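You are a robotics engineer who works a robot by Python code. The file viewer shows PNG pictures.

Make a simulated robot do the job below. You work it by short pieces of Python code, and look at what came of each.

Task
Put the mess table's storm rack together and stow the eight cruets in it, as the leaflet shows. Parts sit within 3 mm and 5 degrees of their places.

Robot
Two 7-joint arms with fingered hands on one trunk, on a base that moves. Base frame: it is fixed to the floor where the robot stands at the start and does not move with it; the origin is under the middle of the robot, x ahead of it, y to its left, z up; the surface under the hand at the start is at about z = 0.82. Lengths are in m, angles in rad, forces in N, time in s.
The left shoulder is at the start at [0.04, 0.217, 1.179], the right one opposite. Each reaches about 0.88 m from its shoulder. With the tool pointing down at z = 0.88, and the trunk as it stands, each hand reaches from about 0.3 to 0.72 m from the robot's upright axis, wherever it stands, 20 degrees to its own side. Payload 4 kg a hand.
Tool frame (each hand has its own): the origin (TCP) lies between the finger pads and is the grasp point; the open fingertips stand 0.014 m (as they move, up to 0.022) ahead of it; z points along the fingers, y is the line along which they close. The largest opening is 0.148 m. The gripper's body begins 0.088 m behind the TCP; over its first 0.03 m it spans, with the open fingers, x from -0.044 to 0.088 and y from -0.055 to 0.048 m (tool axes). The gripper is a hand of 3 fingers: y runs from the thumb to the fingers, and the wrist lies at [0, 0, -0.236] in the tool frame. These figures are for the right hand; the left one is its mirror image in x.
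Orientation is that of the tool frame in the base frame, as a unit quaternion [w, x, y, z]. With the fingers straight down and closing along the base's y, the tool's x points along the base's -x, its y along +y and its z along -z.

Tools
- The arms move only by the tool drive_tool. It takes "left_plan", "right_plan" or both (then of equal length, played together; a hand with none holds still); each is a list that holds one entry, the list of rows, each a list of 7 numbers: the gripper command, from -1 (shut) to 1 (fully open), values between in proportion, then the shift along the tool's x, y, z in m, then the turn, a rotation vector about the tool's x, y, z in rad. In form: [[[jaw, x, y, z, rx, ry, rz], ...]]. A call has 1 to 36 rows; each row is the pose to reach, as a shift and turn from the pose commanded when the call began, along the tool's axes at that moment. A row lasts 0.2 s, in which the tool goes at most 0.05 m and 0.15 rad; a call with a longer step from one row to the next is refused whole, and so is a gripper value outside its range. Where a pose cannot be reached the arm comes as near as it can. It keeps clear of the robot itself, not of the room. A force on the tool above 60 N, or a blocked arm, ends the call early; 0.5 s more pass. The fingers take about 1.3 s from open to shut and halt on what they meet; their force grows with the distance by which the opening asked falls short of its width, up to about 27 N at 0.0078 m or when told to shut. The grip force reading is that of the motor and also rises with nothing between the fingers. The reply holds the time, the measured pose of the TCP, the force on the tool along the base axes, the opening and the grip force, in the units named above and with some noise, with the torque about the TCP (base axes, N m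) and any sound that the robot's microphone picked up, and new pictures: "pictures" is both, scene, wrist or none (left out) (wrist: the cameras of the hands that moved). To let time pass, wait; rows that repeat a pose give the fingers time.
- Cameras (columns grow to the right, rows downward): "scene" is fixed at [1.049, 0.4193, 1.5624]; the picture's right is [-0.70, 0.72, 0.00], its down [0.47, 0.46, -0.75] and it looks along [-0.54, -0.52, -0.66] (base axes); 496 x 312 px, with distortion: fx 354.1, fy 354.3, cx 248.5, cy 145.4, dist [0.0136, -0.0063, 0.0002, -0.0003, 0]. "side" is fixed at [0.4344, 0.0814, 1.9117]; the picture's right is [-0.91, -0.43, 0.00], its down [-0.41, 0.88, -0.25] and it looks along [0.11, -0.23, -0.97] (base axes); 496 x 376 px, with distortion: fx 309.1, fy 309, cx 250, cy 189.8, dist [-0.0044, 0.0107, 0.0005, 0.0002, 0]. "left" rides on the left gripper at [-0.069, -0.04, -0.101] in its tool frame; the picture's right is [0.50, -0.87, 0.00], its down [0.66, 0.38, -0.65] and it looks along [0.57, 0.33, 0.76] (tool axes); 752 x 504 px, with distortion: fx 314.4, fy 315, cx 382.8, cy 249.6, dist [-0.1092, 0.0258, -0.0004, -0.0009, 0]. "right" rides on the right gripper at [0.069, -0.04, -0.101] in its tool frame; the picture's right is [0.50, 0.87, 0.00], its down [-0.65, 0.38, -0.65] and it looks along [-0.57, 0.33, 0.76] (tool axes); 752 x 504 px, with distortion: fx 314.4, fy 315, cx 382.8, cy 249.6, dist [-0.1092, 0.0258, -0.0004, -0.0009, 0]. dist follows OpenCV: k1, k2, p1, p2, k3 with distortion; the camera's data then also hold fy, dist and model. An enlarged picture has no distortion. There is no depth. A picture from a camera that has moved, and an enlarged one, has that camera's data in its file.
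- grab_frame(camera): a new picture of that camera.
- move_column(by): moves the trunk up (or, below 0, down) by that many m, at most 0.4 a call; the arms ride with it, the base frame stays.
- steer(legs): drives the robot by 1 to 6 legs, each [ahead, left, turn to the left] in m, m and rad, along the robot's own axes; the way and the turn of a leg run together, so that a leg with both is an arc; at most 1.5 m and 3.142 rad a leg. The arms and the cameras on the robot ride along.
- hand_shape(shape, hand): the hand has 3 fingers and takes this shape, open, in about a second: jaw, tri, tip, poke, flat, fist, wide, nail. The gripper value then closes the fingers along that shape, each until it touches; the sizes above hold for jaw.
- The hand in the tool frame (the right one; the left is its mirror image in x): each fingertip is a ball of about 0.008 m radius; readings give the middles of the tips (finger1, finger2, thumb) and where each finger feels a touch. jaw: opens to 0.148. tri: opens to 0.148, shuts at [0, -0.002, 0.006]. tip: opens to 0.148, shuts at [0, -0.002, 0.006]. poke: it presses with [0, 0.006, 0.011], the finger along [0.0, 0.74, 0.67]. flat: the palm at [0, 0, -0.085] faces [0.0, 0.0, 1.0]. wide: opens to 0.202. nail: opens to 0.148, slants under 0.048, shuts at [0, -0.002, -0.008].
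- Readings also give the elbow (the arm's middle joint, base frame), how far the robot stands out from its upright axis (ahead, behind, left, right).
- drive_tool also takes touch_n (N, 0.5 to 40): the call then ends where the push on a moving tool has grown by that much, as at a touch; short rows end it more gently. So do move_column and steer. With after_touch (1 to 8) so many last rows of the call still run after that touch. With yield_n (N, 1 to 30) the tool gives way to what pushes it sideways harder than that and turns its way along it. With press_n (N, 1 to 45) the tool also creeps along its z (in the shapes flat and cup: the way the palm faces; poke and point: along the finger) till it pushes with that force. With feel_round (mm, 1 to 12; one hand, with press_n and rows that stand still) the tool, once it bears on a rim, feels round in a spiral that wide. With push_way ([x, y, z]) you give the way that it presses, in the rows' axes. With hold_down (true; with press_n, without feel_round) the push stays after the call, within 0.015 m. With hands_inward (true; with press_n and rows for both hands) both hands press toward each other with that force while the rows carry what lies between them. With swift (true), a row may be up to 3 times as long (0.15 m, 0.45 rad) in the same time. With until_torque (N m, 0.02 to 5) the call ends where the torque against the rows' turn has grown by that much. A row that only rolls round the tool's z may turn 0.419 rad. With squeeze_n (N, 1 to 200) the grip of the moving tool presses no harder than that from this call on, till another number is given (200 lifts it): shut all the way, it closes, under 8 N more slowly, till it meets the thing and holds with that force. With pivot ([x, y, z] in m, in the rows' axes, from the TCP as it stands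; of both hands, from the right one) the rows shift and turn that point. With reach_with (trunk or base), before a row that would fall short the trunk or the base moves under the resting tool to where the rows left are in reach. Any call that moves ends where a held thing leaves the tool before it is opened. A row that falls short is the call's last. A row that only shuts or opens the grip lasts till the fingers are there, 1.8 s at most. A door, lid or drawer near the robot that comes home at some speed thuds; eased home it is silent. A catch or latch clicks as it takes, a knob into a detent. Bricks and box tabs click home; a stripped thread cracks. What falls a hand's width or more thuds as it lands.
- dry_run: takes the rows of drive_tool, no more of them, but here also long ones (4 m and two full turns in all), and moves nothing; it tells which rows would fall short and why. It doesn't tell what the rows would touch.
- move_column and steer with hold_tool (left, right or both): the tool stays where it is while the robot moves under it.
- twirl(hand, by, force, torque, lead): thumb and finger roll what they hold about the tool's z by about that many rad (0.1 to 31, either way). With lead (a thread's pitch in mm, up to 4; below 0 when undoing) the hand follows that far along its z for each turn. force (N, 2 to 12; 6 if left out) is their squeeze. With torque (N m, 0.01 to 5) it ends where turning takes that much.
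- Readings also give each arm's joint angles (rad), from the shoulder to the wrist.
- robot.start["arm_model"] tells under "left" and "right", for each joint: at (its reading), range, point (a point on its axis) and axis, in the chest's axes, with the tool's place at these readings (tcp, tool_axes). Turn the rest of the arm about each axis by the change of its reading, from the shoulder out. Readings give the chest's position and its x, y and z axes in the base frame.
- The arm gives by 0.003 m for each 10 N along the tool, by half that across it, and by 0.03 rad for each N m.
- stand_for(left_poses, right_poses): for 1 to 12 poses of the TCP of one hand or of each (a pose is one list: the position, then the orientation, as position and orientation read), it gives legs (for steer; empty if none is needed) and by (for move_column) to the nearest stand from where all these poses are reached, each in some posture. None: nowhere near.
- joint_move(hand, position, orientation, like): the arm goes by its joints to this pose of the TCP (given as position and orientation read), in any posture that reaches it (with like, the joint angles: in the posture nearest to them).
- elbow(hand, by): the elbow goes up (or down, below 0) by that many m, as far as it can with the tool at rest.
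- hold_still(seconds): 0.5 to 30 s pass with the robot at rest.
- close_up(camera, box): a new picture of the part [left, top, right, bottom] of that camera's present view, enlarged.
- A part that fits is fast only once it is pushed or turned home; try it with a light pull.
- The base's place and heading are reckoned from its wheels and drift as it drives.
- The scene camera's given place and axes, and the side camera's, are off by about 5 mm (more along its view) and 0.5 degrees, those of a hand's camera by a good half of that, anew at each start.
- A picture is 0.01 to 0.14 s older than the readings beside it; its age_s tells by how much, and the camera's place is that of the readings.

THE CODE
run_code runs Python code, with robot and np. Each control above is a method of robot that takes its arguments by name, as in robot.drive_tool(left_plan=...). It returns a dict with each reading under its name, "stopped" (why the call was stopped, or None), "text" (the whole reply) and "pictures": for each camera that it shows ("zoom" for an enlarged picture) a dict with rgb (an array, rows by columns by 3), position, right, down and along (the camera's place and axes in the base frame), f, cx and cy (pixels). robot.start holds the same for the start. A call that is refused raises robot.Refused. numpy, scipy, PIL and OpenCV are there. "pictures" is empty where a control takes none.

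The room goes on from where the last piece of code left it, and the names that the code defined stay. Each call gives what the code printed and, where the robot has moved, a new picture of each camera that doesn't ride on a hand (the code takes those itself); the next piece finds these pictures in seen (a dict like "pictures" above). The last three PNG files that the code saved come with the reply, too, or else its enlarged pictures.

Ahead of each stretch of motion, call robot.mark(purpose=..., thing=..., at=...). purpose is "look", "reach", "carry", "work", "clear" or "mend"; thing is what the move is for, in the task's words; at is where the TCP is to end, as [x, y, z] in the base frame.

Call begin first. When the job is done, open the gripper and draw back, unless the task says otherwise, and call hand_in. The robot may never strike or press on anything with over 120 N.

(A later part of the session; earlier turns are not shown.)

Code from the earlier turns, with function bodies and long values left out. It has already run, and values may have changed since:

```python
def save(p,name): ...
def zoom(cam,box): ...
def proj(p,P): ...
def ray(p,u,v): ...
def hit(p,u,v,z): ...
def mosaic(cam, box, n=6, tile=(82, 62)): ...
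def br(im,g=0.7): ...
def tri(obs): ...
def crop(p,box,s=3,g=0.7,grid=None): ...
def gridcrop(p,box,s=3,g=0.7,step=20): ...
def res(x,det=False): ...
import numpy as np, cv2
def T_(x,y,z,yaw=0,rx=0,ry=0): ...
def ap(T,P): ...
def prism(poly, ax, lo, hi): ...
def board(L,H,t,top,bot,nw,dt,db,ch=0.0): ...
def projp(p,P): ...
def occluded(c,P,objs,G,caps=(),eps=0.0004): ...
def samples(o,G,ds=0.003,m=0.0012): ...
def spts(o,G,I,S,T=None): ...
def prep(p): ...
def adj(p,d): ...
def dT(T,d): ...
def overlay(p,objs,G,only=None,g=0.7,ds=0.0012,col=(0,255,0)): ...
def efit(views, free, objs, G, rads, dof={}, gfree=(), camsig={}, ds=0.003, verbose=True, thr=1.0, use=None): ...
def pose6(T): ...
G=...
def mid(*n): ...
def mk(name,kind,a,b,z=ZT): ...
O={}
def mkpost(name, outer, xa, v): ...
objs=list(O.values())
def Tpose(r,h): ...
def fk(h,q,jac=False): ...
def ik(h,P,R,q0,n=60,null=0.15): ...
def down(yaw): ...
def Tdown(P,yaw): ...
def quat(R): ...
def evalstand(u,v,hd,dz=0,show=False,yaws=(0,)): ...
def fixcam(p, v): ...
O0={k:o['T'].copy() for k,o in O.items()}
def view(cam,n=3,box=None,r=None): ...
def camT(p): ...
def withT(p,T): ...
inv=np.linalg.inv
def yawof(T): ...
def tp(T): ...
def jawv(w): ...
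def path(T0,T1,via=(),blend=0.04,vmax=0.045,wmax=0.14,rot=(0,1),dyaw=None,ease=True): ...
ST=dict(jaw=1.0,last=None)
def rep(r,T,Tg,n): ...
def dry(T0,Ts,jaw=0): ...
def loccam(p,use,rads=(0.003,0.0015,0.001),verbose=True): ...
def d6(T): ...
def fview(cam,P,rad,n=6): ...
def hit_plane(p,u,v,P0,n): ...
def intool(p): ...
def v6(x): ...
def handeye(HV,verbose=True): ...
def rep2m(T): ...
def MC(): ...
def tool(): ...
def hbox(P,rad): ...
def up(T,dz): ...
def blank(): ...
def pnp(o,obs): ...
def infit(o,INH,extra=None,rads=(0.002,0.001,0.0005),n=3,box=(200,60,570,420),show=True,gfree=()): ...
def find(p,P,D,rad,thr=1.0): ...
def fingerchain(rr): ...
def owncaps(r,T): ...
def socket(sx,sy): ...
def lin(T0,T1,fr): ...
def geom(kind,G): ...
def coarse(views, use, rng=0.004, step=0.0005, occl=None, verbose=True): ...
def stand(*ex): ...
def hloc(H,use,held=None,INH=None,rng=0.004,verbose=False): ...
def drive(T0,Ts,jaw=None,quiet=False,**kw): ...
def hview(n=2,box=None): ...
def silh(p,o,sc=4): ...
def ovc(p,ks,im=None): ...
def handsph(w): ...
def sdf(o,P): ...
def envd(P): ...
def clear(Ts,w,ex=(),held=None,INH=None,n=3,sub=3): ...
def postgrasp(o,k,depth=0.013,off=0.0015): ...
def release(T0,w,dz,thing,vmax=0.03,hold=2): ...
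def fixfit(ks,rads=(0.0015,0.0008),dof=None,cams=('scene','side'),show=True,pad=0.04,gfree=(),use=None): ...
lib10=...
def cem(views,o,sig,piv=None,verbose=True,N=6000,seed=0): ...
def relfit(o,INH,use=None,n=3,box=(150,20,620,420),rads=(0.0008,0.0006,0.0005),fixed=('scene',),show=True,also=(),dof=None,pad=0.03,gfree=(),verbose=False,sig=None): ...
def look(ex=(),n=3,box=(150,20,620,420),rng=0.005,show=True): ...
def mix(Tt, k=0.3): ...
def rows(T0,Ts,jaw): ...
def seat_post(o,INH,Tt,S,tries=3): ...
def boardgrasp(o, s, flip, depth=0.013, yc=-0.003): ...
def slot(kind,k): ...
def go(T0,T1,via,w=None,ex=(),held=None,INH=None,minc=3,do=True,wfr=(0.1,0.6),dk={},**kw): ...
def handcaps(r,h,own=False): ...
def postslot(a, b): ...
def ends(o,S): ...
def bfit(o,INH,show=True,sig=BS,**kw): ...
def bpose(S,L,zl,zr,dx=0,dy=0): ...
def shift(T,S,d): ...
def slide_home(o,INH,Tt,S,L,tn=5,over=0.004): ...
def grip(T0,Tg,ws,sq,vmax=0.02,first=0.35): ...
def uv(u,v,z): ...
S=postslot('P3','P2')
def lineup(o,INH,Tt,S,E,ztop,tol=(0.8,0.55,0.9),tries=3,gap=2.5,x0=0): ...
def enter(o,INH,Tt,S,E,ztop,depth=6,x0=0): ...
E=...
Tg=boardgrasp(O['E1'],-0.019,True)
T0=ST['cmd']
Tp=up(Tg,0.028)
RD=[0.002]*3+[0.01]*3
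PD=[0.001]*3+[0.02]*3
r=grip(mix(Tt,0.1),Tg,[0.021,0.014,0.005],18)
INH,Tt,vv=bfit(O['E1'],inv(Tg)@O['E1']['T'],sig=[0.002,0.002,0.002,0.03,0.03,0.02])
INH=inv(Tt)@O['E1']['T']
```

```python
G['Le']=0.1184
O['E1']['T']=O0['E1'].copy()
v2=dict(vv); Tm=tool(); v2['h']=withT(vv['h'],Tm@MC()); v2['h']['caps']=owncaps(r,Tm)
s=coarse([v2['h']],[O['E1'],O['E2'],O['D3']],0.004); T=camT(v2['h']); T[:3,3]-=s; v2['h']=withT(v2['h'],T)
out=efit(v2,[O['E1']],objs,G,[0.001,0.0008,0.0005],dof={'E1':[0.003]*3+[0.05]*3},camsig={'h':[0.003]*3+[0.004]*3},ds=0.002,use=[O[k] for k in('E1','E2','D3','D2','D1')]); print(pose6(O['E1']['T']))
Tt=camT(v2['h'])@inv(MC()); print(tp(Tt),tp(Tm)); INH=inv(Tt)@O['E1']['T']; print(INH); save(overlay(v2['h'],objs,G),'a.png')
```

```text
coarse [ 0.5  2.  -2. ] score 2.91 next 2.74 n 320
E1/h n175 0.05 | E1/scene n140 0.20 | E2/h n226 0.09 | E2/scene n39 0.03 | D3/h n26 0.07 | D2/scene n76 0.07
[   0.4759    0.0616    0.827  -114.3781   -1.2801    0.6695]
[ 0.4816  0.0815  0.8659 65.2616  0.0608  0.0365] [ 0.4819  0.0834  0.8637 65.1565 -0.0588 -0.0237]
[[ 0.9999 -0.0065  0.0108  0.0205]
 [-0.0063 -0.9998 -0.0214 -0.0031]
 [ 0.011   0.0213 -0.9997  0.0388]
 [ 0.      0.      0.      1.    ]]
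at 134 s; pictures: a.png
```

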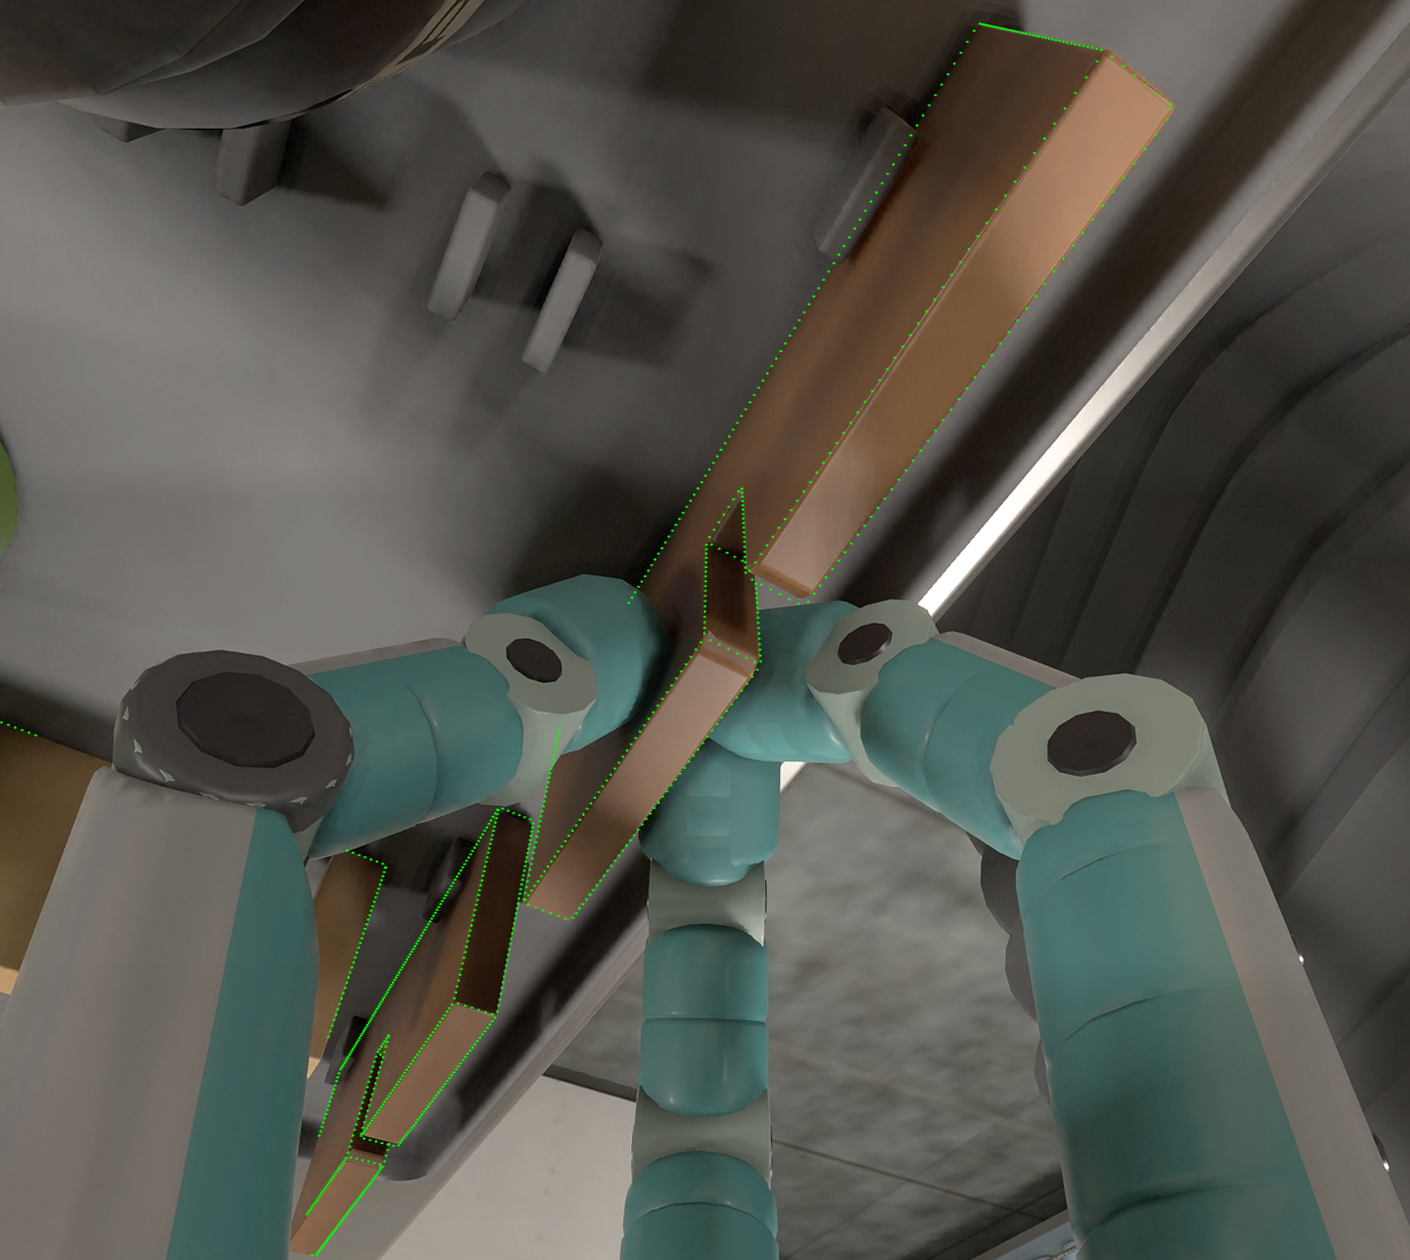

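```python
exec(lib10[lib10.index('def relfit'):].replace("cs={'h':[0.001]*3+[0.002]*3}","cs={'h':[0.002]*3+[0.003]*3}"))
S=postslot('P4','P2'); print(d6(inv(slot('end',1))@S), np.linalg.norm(ap(O['P4']['T'],[0,0,G['hp']])-ap(O['P2']['T'],[0,0,G['hp']])))
T1=up(S,0.054+0.009)@inv(INH); print(tp(T1))
robot.mark(purpose='carry',thing='end rail',at=(S@inv(INH))[:3,3].tolist())
r=go(Tt,T1,[[*Tt[:2,3],0.985],uv(0.5,0.13,0.99),T1[:3,3]+[0,0,0.035]],held=O['E1'],INH=INH,vmax=0.04,rot=(0.2,0.9),minc=-2)
INH,Tt,vv=bfit(O['E1'],INH,sig=[0.002,0.002,0.002,0.03,0.03,0.02]); E=ends(O['E1'],S); print(r['right_elbow'])
```

```text
[   0.2912   -0.1206    0.       -0.       -0.     -179.6721] 0.1356621273127919
[  0.4485  -0.5043   0.9489 -22.8516  -0.8881   1.0487]
21 rows; clearance [(-0.7, 'table', 'held@0'), (8.8, 'P4', 'held@21'), (8.9, 'P2', 'held@21'), (17.3, 'L2', 'held@21')] every row is in reach
t=139.0 n=21 stop=None tool=[  0.4493  -0.5051   0.9474 -22.5722  -0.7308   0.9933] err=[ 0.7 -0.8 -1.5] [ 0.16 -0.05  0.28] F=[-0.1, 0.0, -0.3] M=[-0.01, -0.01, 0.02] w=0.0156 gf=18.0
   ['right_touch: [-, -, [0.0, -0.0081, 0.0044]]', "right joints allow a turn about the tool's z of: [1.92, -4.014]"]
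   q [1.251, 1.63, -1.304, 1.367, -2.149, 1.857, 1.114] tips [[0.0065, 0.0063, 0.0019], [-0.0049, 0.0055, 0.0011], [-0.0003, -0.0128, 0.0047]]
coarse [-1.  -1.   0.5] score 2.83 next 2.35 n 290
cem E1 [ 0.2 -0.2  0.4] [ 1.3 -1.2  0.3] score 2.65 (start 2.30)
tool [  0.4493  -0.5035   0.9482 -22.7521  -0.6454   0.8081] vs cmd [ 0.79  0.74 -0.69] [ 0.24 -0.24  0.1 ]
E1 [  0.4298  -0.4985   0.91   157.8904  -1.7493   1.0031] slip [-0.82 -0.81  0.36 -1.43  0.87  0.3 ] sd [0.13 0.13 0.18 2.51 2.77 1.52]
ends(-x,+x) mm [[-1.35, -2.37, 63.64], [-1.37, -1.59, 61.56]] roll,pitch,yaw [-1.75  1.    0.4 ]
[0.1904, -0.4008, 1.197]
at 139 s; pictures: scene, side, a.png, b.png, c.png
```

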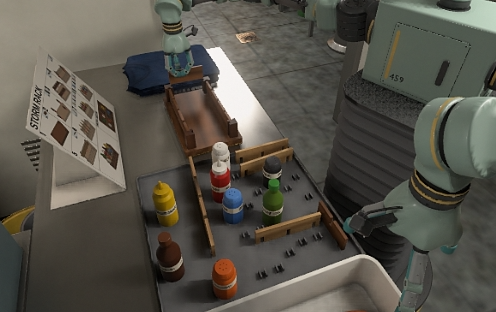

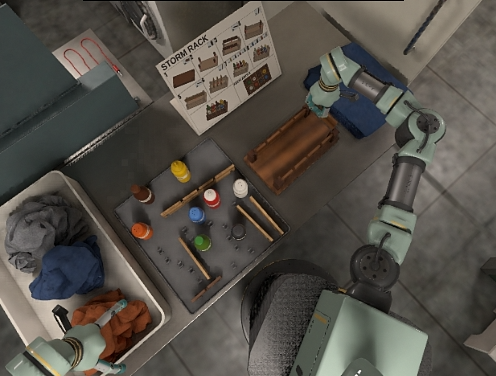

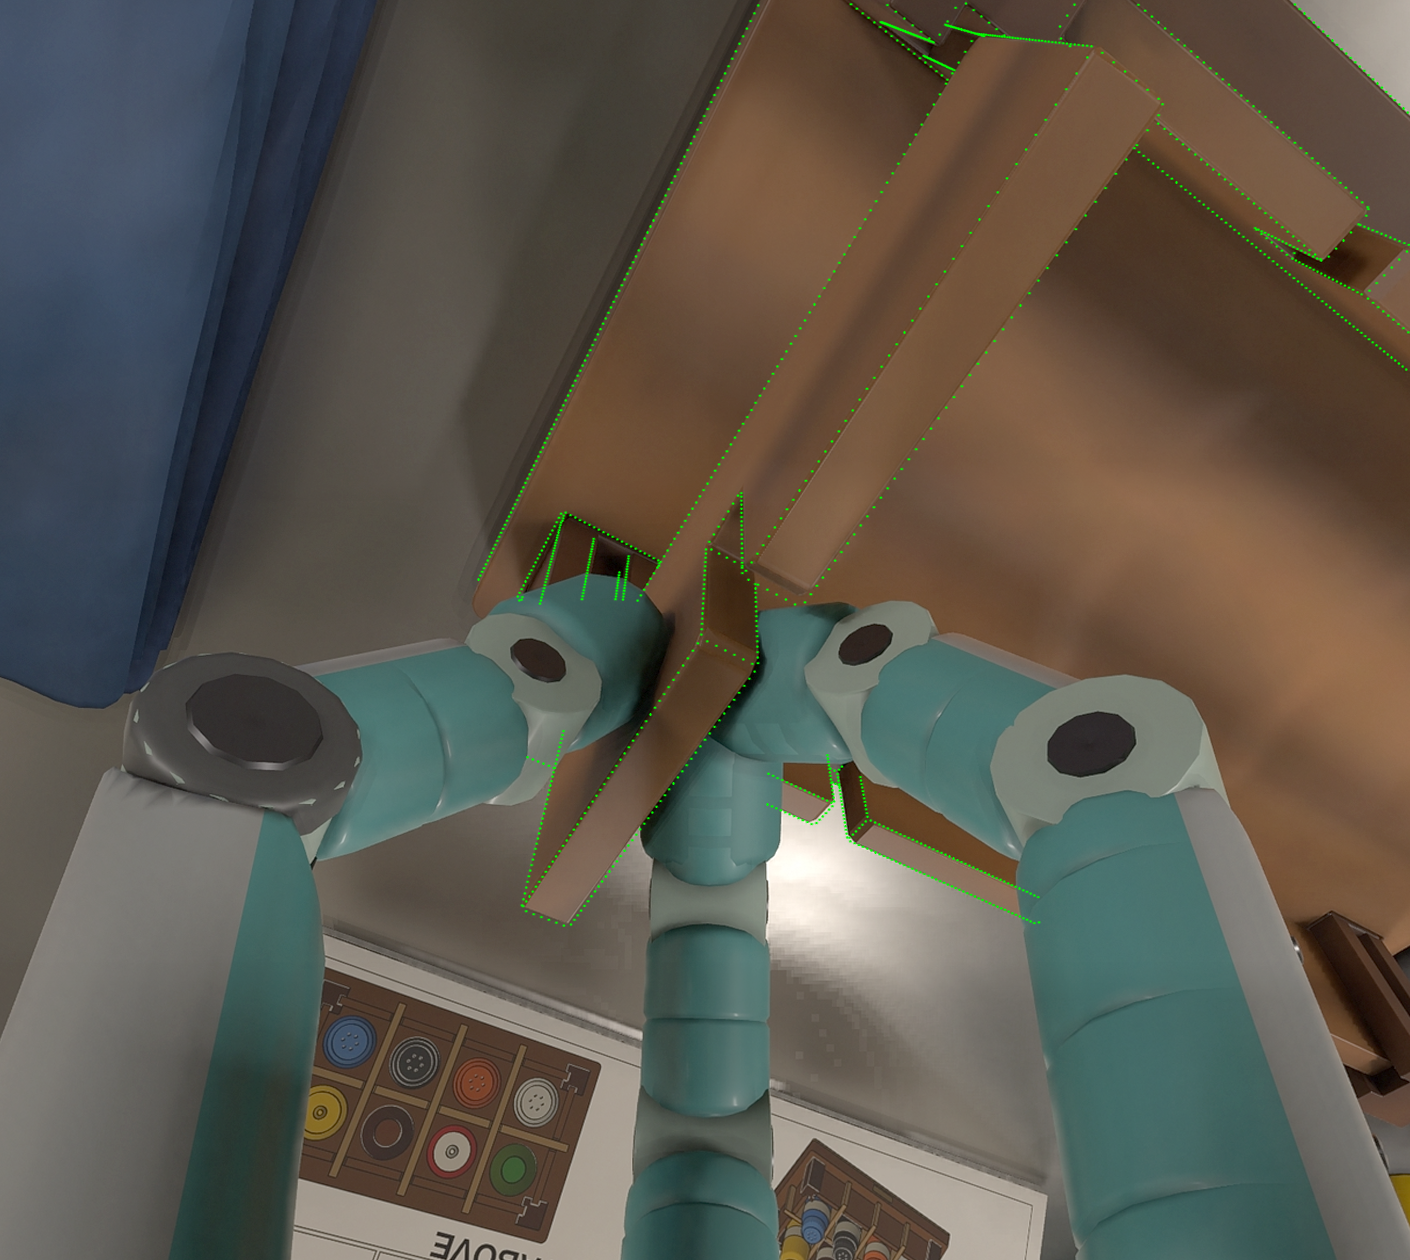

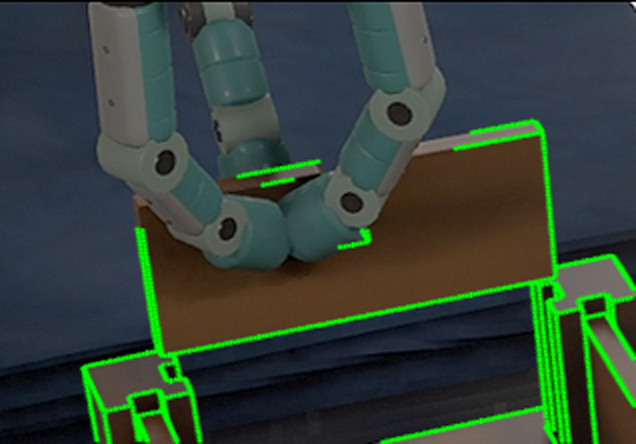

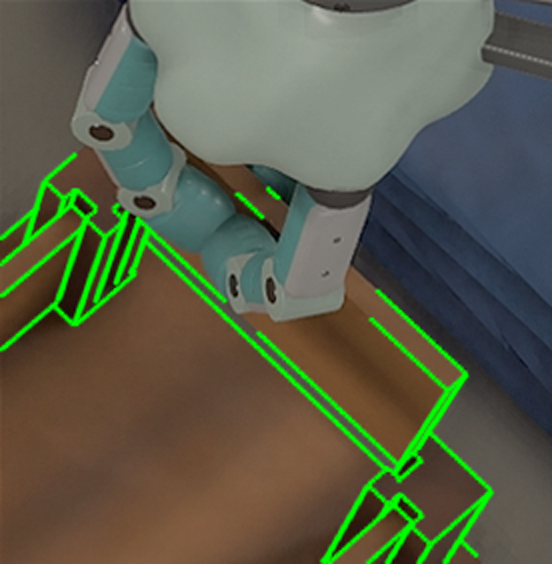

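```python
def LEN(o): return {'long':G['Ll'],'end':G['Le'],'spine':G['Ls'],'div':G['Ld']}[o['kind']]
def correct(o,INH,Tt,S,E,ztop,gain=0.8,gap=2.5,x0=0,maxpitch=1.0):
    a=d6(inv(S)@o['T'])[3:]; pitch=np.clip(a[1],-maxpitch,maxpitch); k=1-gain
    zc=(ztop+gap)/1000+abs(np.radians(pitch))*LEN(o)/2
    Tb=S@T_((x0+(E[:,0].mean()-x0)*k)/1000,E[:,1].mean()*k/1000,zc,np.radians(a[2]*k),np.radians(a[0]*(k if abs(a[0])>0.7 else 1)),np.radians(pitch))
    drive(Tt,lin(Tt,Tb@inv(INH),[0.5,0.88,1]),quiet=True)
    INH,Tt,vv=bfit(o,INH,show=False); return INH,Tt,ends(o,S)
def enter(o,INH,Tt,S,E,ztop,depth=5,x0=0,gain=0.8,tn=3):
    dz=E[:,2].max()-(ztop-depth); lat=np.array([-(E[:,0].mean()-x0),-E[:,1].mean()])*gain; zs=np.r_[np.arange(1.5,dz-1,2.5),dz]
    r=drive(Tt,[shift(Tt,S,[*(lat*min(1,0.7+0.15*i)),-z]) for i,z in enumerate(zs)],touch_n=tn)
    INH,Tt,vv=bfit(o,INH,show=False); E=ends(o,S); return INH,Tt,E,E[:,2].max()<ztop-2
def put_board(o,INH,Tt,S,E,ztop,tol=1.3,x0=0):
    for i in range(3):
        if abs(E[:,0].mean()-x0)<tol and np.abs(E[:,1]).max()<tol and E[:,2].min()<ztop+5: break
        if i==2: print('not lined up'); bfit(o,INH); return INH,Tt,E,False
        INH,Tt,E=correct(o,INH,Tt,S,E,ztop,x0=x0)
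    INH,Tt,E,ok=enter(o,INH,Tt,S,E,ztop,x0=x0)
    if not ok: print('not entered'); bfit(o,INH); return INH,Tt,E,False
    INH,Tt,E=slide_home(o,INH,Tt,S,LEN(o)); return INH,Tt,E,E[:,2].max()<2
INH,Tt,E,ok=put_board(O['E1'],INH,Tt,S,E,54); print(ok)
```

```text
coarse [ 0.5 -0.5 -1. ] score 2.93 next 2.38 n 280
cem E1 [ 0.  -0.1 -0.4] [ 0.2  0.  -0.1] score 2.67 (start 2.61)
tool [  0.4476  -0.5038   0.9437 -22.7897  -1.6732   1.2094] vs cmd [-0.46  0.03  0.67] [ 0.26 -0.13  0.29]
E1 [  0.4278  -0.4994   0.9054 157.8499  -0.6916   1.0282] slip [ 0.01 -0.04 -0.14 -0.05  0.01 -0.02] sd [0.13 0.13 0.18 2.53 2.81 1.52]
ends(-x,+x) mm [[0.15, -0.74, 59.09], [0.13, -0.03, 56.96]] roll,pitch,yaw [-0.69  1.03  0.35]
t=141.3 n=5 stop=None tool=[  0.4494  -0.5054   0.9318 -22.5629  -1.6939   1.4526] err=[ 1.8 -1.3 -1.8] [-0.02  0.25  0.22] F=[-0.5, 0.4, 0.1] M=[-0.01, -0.01, -0.01] w=0.0157 gf=18.4
   ['right_touch: [-, -, [0.0003, -0.0074, 0.0044]]', "right joints allow a turn about the tool's z of: [1.745, -4.189]"]
   q [1.227, 1.63, -1.332, 1.381, -2.124, 1.789, 1.162] tips [[0.0065, 0.0063, 0.0019], [-0.0049, 0.0055, 0.0011], [-0.0003, -0.0128, 0.0047]]
coarse [-1. -1.  1.] score 2.87 next 2.51 n 250
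cem E1 [ 0.  -0.1 -0.3] [ 0.1 -0.2 -0. ] score 2.59 (start 2.52)
tool [  0.4484  -0.5034   0.9325 -22.7291  -1.6772   1.1239] vs cmd [ 0.82  0.72 -1.1 ] [-0.   -0.08  0.06]
E1 [  0.4288  -0.4992   0.8944 157.9041  -0.6937   1.5513] slip [-0.28  0.09  0.24  0.03  0.44 -0.  ] sd [0.13 0.13 0.17 2.59 3.03 1.57]
ends(-x,+x) mm [[-0.76, -1.37, 48.66], [-0.81, -0.56, 45.45]] roll,pitch,yaw [-0.7   1.55  0.4 ]
t=144.2 n=12 stop=stopped in row 12 (right hand): the force on the tool changed by as much as was asked; the commanded pose now lies on the row's line, as far along as the tool got tool=[  0.4481  -0.5071   0.8852 -22.9987  -2.0808   3.0923] err=[-0.3 -3.   4.3] [-0.36  0.26  0.07] F=[0.7, 1.9, 1.2] M=[0.01, 0.01, 0.05] w=0.0157 gf=17.7
   ['right_touch: [-, -, [-0.0003, -0.0072, 0.0043]]', "right joints allow a turn about the tool's z of: [1.745, -4.189]", "stopped in row 12 (right hand): the force on the tool changed by as much as was asked; the commanded pose now lies on the row's line, as far along as the tool got"]
   q [1.145, 1.588, -1.395, 1.337, -2.046, 1.634, 1.237] tips [[0.0065, 0.0063, 0.0019], [-0.0049, 0.0055, 0.0011], [-0.0003, -0.0128, 0.0047]]
coarse [-0.5 -2.5 -1. ] score 2.50 next 2.26 n 253
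cem E1 [-0.6  0.2  0.1] [ 1.  -0.2 -0.3] score 2.53 (start 2.23)
tool [  0.4487  -0.5047   0.886  -23.1298  -2.0848   3.0821] vs cmd [0.54 2.39 0.81] [-0.01 -0.01 -0.13]
E1 [  0.4274  -0.4998   0.8486 157.2633  -0.3373  -0.2815] slip [ 0.72 -0.66  0.06 -0.77 -0.2  -0.18] sd [0.22 0.13 0.17 2.59 3.27 1.87]
ends(-x,+x) mm [[0.3, 0.34, 0.95], [0.3, -0.17, 1.53]] roll,pitch,yaw [-0.34 -0.28 -0.25]
True
at 144 s; pictures: scene, side, a.png, b.png, c.png
```

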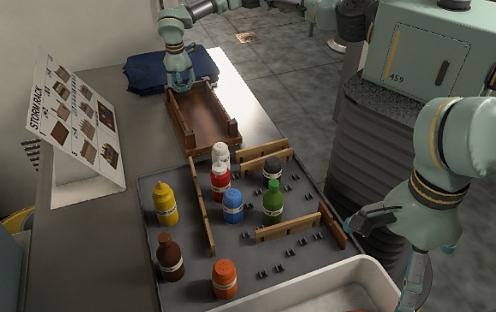

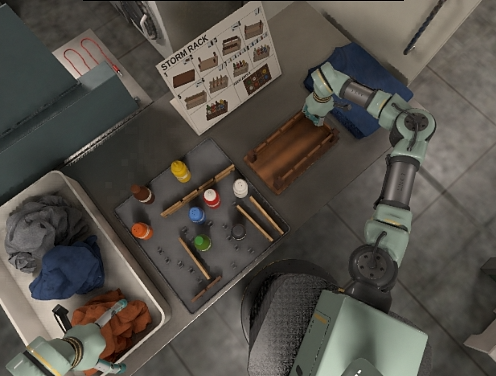

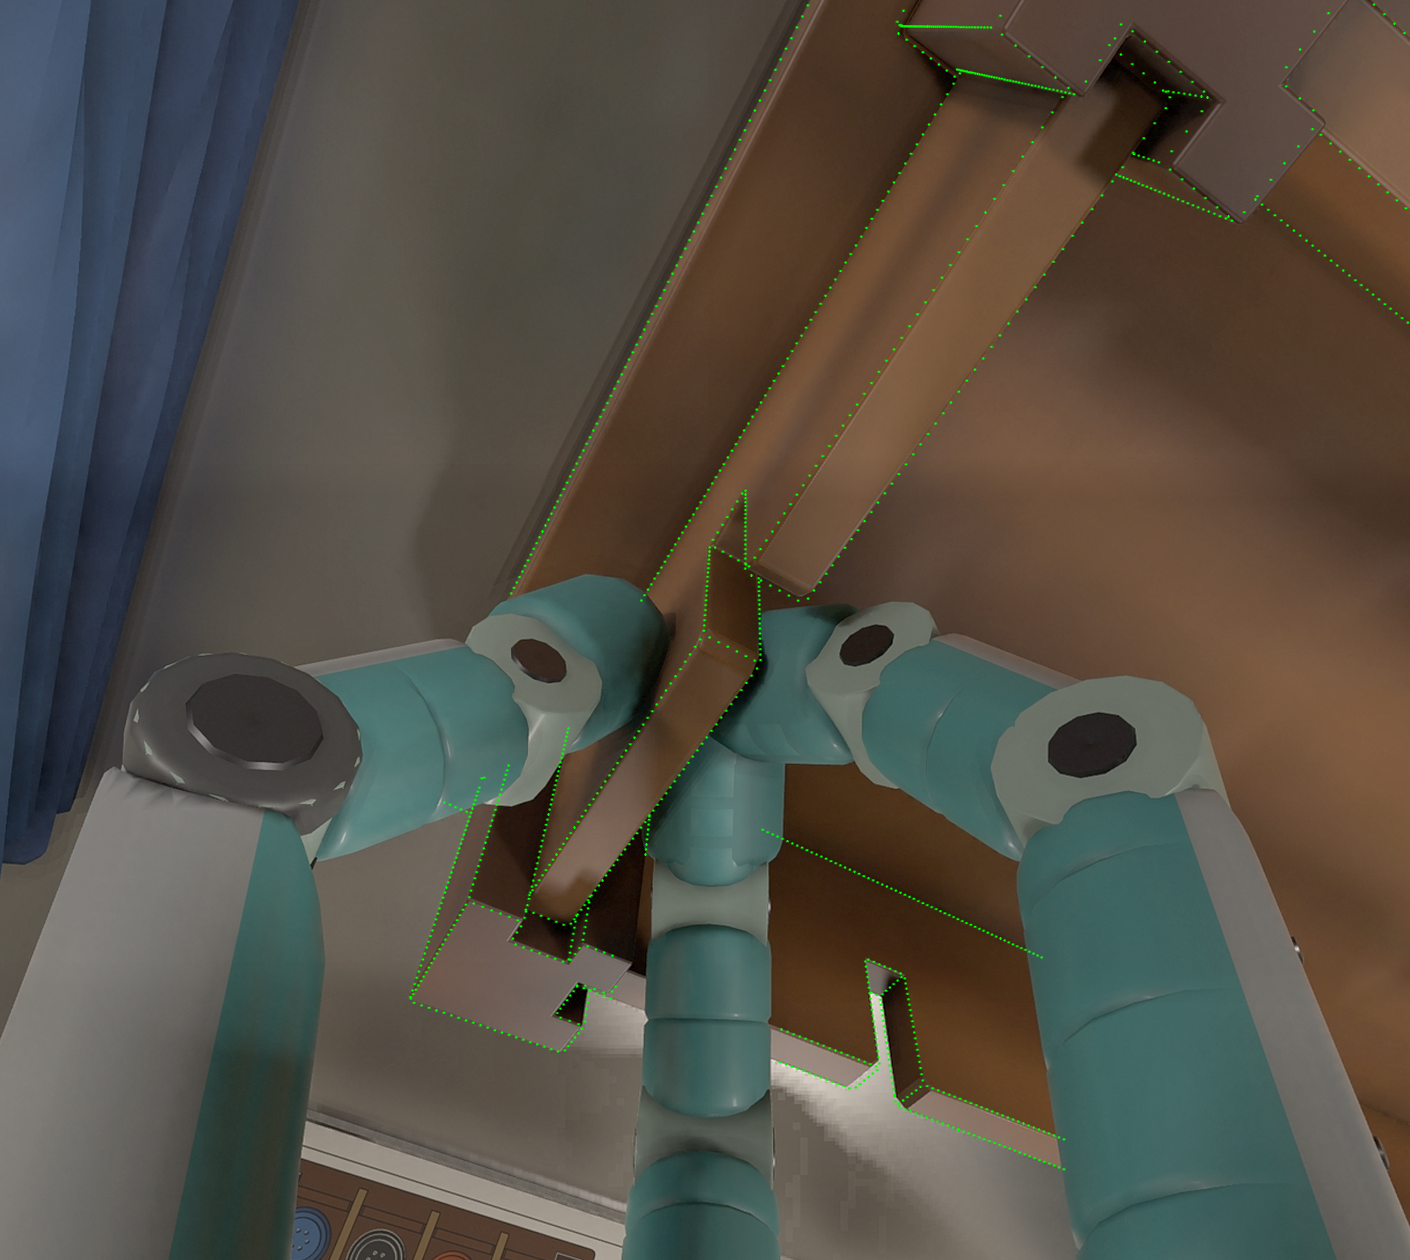

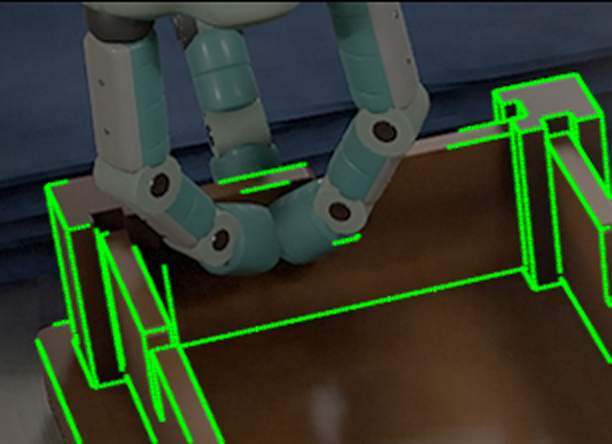

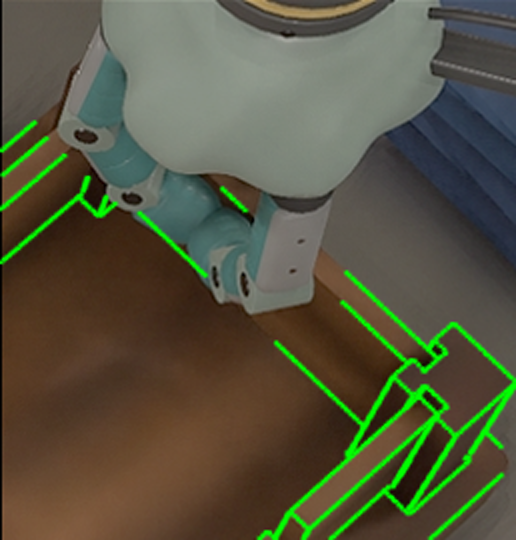

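```python
for w_ in (0.024,0.028,0.034): print(w_,clear([Tt,up(Tt,0.04)],w_,sub=6))
r=release(Tt,0.028,0.04,'end rail')
Tg=boardgrasp(O['E2'],-0.019,True); T0=ST['cmd']; Tp=up(Tg,0.028)
robot.mark(purpose='reach',thing='end rail',at=Tg[:3,3].tolist())
r=go(T0,Tp,[[*T0[:2,3],0.975],uv(0.5,0.13,0.99),uv(0.43,0.32,0.99),[*Tg[:2,3],0.965]],w=0.032,rot=(0.03,0.7),blend=0.05); print(r['right_elbow'])
Tt,h=look(show=False)
vv=fixfit(['E1','L2','P2','P3','L1','P1','P4'],dof=dict(E1=RD,L1=RD,L2=RD,P1=PD,P4=PD,P2=PD,P3=PD),show=False); ends(O['E1'],S)
print(tp(Tt),tp(tool())); assert np.abs(Tt-Tp)[:3,3].max()<0.006
r=grip(mix(Tt,0.1),Tg,[0.021,0.014,0.005],18)
INH,Tt,vv=bfit(O['E2'],inv(Tg)@O['E2']['T'],sig=[0.002,0.002,0.002,0.03,0.03,0.02]); print(INH,r['right_elbow'])
```

```text
0.024 [(-1.9, 'L1', 'f2mid@0'), (-1.9, 'P4', 'f2tip@1'), (0.4, 'E1', 'f2tip@0')]
0.028 [(-3.1, 'L1', 'f2mid@0'), (-1.6, 'P4', 'f2tip@1'), (1.4, 'E1', 'f2tip@0')]
0.034 [(-4.9, 'L1', 'f2mid@0'), (-1.6, 'P4', 'f2tip@1'), (2.9, 'E1', 'f2tip@0')]
21 rows; clearance [(9.7, 'E2', 'f2tip@21'), (13.7, 'P4', 'f2tip@0'), (16.3, 'E1', 'f2tip@0'), (23.9, 'L1', 'f2tip@0')] every row is in reach
t=151.9 n=21 stop=None tool=[ 0.5404  0.2157  0.8952 65.6696 -0.3576 -0.0725] err=[-3.  -0.1  0.5] [-0.36 -0.07  0.1 ] F=[-0.1, -0.1, 0.1] M=[0.03, -0.02, -0.03] w=0.0309 gf=0.1
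   ["right joints allow a turn about the tool's z of: [1.92, -4.712]"]
   q [1.321, 0.169, -1.473, 1.868, -2.513, 2.096, 1.382] tips [[0.0208, 0.0118, 0.0064], [-0.0208, 0.0114, 0.0062], [0.0005, -0.023, 0.006]]
[0.5341, -0.0653, 1.104]
coarse [ 1.5  3.  -2.5] score 2.78 next 2.59 n 196
tool [ 0.5417  0.2129  0.8967 65.5628 -0.0361  0.0411] vs cmd [-1.7 -2.8  2. ]
E1/scene n193 0.09 | E1/side n195 0.06 | L2/scene n394 0.13 | L2/side n446 0.13 | P2/scene n136 0.10 | P2/side n149 0.07 | P3/scene n164 0.07 | P3/side n113 0.19 | L1/scene n415 0.10 | L1/side n441 0.09 | P1/scene n120 0.05 | P1/side n185 0.10 | P4/scene n143 0.10 | P4/side n150 0.09
ends(-x,+x) mm [[-0.08, 1.25, 0.73], [-0.09, 0.81, 0.89]] roll,pitch,yaw [ 0.32 -0.08 -0.21]
[ 0.5417  0.2129  0.8967 65.5628 -0.0361  0.0411] [ 0.5404  0.2157  0.8952 65.6696 -0.3576 -0.0725]
t=154.6 n=7 stop=None tool=[ 0.5446  0.2185  0.8647 65.6287 -0.4036  0.0367] err=[ 1.2  2.8 -2. ] [-0.4   0.04  0.06] F=[-0.2, 0.4, -0.6] M=[0.0, 0.0, -0.02] w=0.0179 gf=17.6
   ['right_mean force: [-0.6, 0.38, 0.23]', 'right_touch: [-, -, [-0.0003, -0.0085, 0.003]]', "right joints allow a turn about the tool's z of: [1.92, -4.712]"]
   q [1.271, 0.164, -1.506, 1.824, -2.546, 2.044, 1.377] tips [[0.0068, 0.0067, 0.001], [-0.0055, 0.0055, 0.001], [0.0002, -0.0133, 0.0036]]
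coarse [-2.   0.5  0. ] score 2.76 next 2.64 n 73
cem E2 [ 0.1 -0.8  1.6] [ 2.8  2.7 -0. ] score 2.42 (start 1.80)
tool [ 0.5453  0.2156  0.8657 65.5367 -0.106   0.0421] vs cmd [ 1.9  -0.13 -0.98] [-0.11  0.04 -0.03]
E2 [   0.5384    0.1978    0.8274 -114.5647   -3.7592    1.1473] slip [-0.01 -1.86  1.93 -3.76  1.26 -0.06] sd [0.2  0.2  0.36 5.32 4.25 2.28]
[[ 0.9998  0.0003  0.0221  0.019 ]
 [ 0.0018 -0.9978 -0.0656 -0.0011]
 [ 0.022   0.0657 -0.9976  0.0383]
 [ 0.      0.      0.      1.    ]] [0.531, -0.0612, 1.0877]
at 155 s; pictures: scene, side, a.png, b.png, c.png
```

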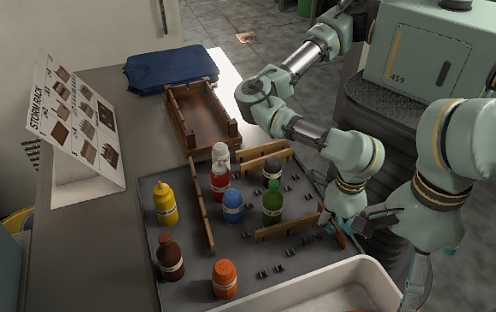

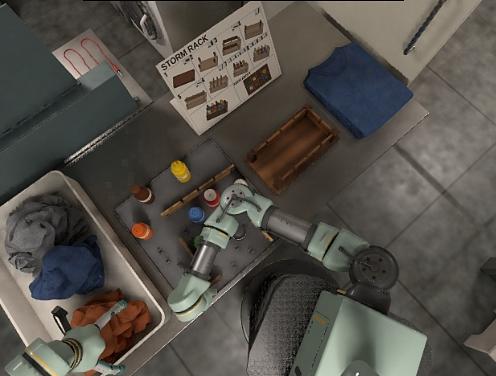

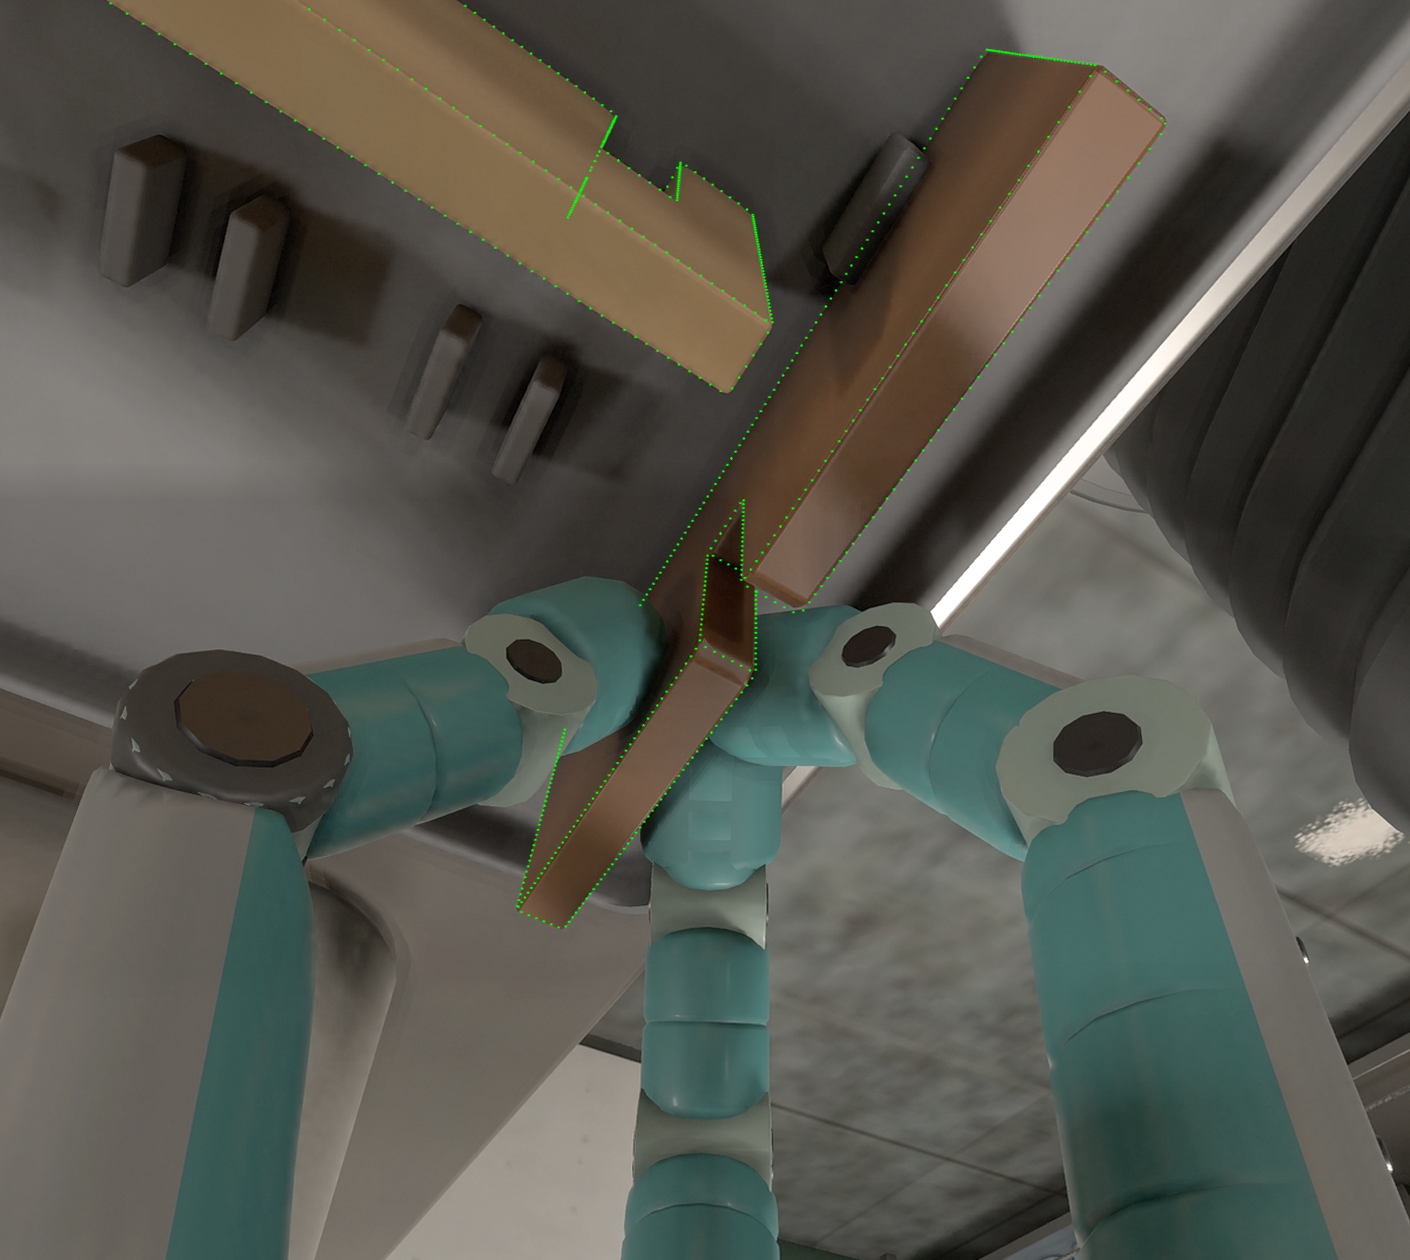

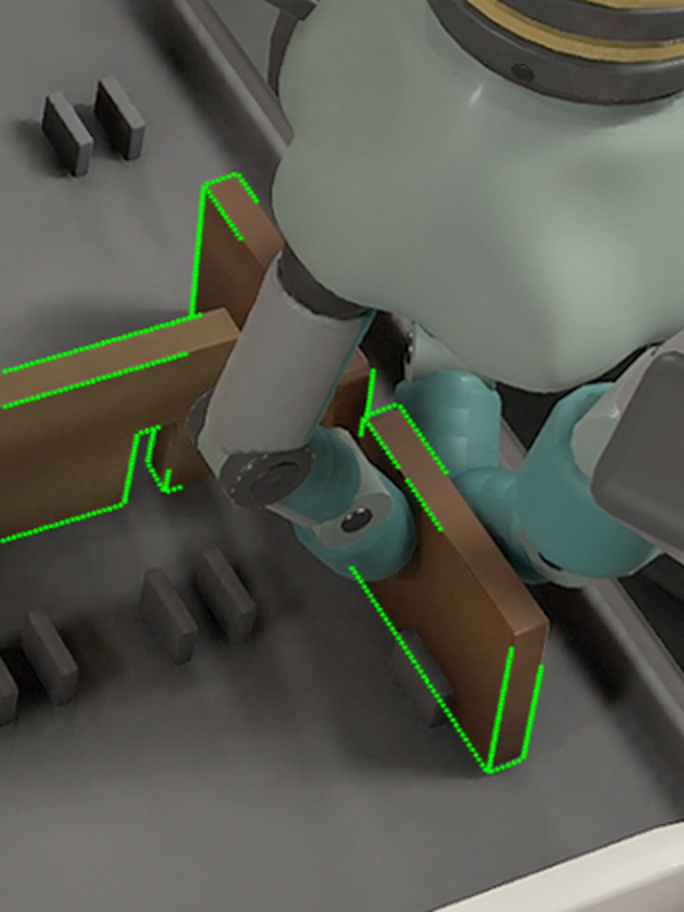

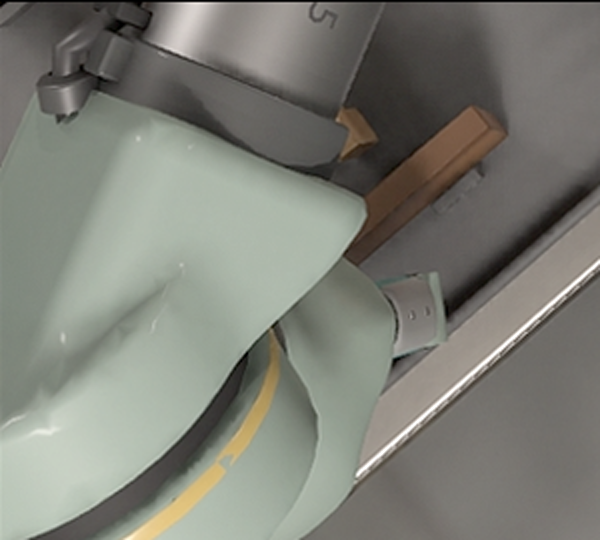

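```python
for k in('P1','P2','P3','P4'): print(k,(ap(inv(O['base']['T'])@O[k]['T'],[0,0,G['hp']])*1000).round(1))
S=postslot('P1','P3'); print(d6(inv(slot('end',-1))@S))
T1=up(S,0.054+0.009)@inv(INH); print(tp(T1))
robot.mark(purpose='carry',thing='end rail',at=(S@inv(INH))[:3,3].tolist())
r=go(Tt,T1,[[*Tt[:2,3],0.995],uv(0.455,0.28,1.0),uv(0.53,0.1,1.0),T1[:3,3]+[0,0,0.04]],held=O['E2'],INH=INH,vmax=0.04,rot=(0.45,0.9),minc=-2)
INH,Tt,vv=bfit(O['E2'],INH,sig=[0.002,0.002,0.002,0.03,0.03,0.02]); E=ends(O['E2'],S); print(r['right_elbow'])
print(clear(S@inv(INH),0.012,ex=('E2',)))
```

```text
P1 [-136.2   68.3   54.2]
P2 [136.4 -67.7  54. ]
P3 [-135.3  -67.8   53.9]
P4 [135.8  68.4  54.2]
[   0.2684   -0.081     0.       -0.       -0.     -179.6531]
[  0.5528  -0.2535   0.9481 -22.3698  -2.997    2.6045]
22 rows; clearance [(-0.9, 'table', 'held@0'), (8.8, 'P1', 'held@22'), (9.0, 'P3', 'held@22'), (11.9, 'D3', 'held@0')] every row is in reach
t=159.5 n=22 stop=None tool=[  0.553   -0.2542   0.9444 -22.5237  -3.042    2.3899] err=[ 0.2 -0.7 -3.7] [-0.05 -0.22 -0.14] F=[-0.6, -0.7, -0.6] M=[0.0, 0.01, 0.02] w=0.0179 gf=17.4
   ['right_touch: [-, -, [0.0, -0.0077, 0.0039]]', "right joints allow a turn about the tool's z of: [1.396, -4.887]"]
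   q [1.206, 1.262, -1.164, 1.892, -2.417, 2.133, 1.827] tips [[0.0044, 0.0057, 0.0006], [-0.0055, 0.0055, 0.001], [0.0002, -0.0133, 0.0036]]
coarse [0. 0. 2.] score 2.82 next 2.44 n 371
cem E2 [ 0.1 -0.1  0. ] [-0.8 -0.5  0.1] score 2.63 (start 2.35)
tool [  0.5525  -0.2533   0.9455 -22.516   -2.927    2.3626] vs cmd [-0.29  0.26 -2.62] [ 0.06 -0.25 -0.13]
E2 [  0.5333  -0.2497   0.9078 157.5483   0.4114   0.971 ] slip [-0.55  0.49  0.13  0.56  0.77  0.15] sd [0.11 0.11 0.16 2.23 2.76 1.35]
ends(-x,+x) mm [[-0.3, 0.19, 61.43], [-0.32, 0.23, 59.43]] roll,pitch,yaw [0.41 0.97 0.02]
[0.3113, -0.3719, 1.1625]
[(-0.8, 'P1', 'f2mid@0'), (21.6, 'L1', 'f2mid@0'), (22.1, 'base', 'f2tip@0')]
at 160 s; pictures: scene, side, a.png, b.png, c.png
```

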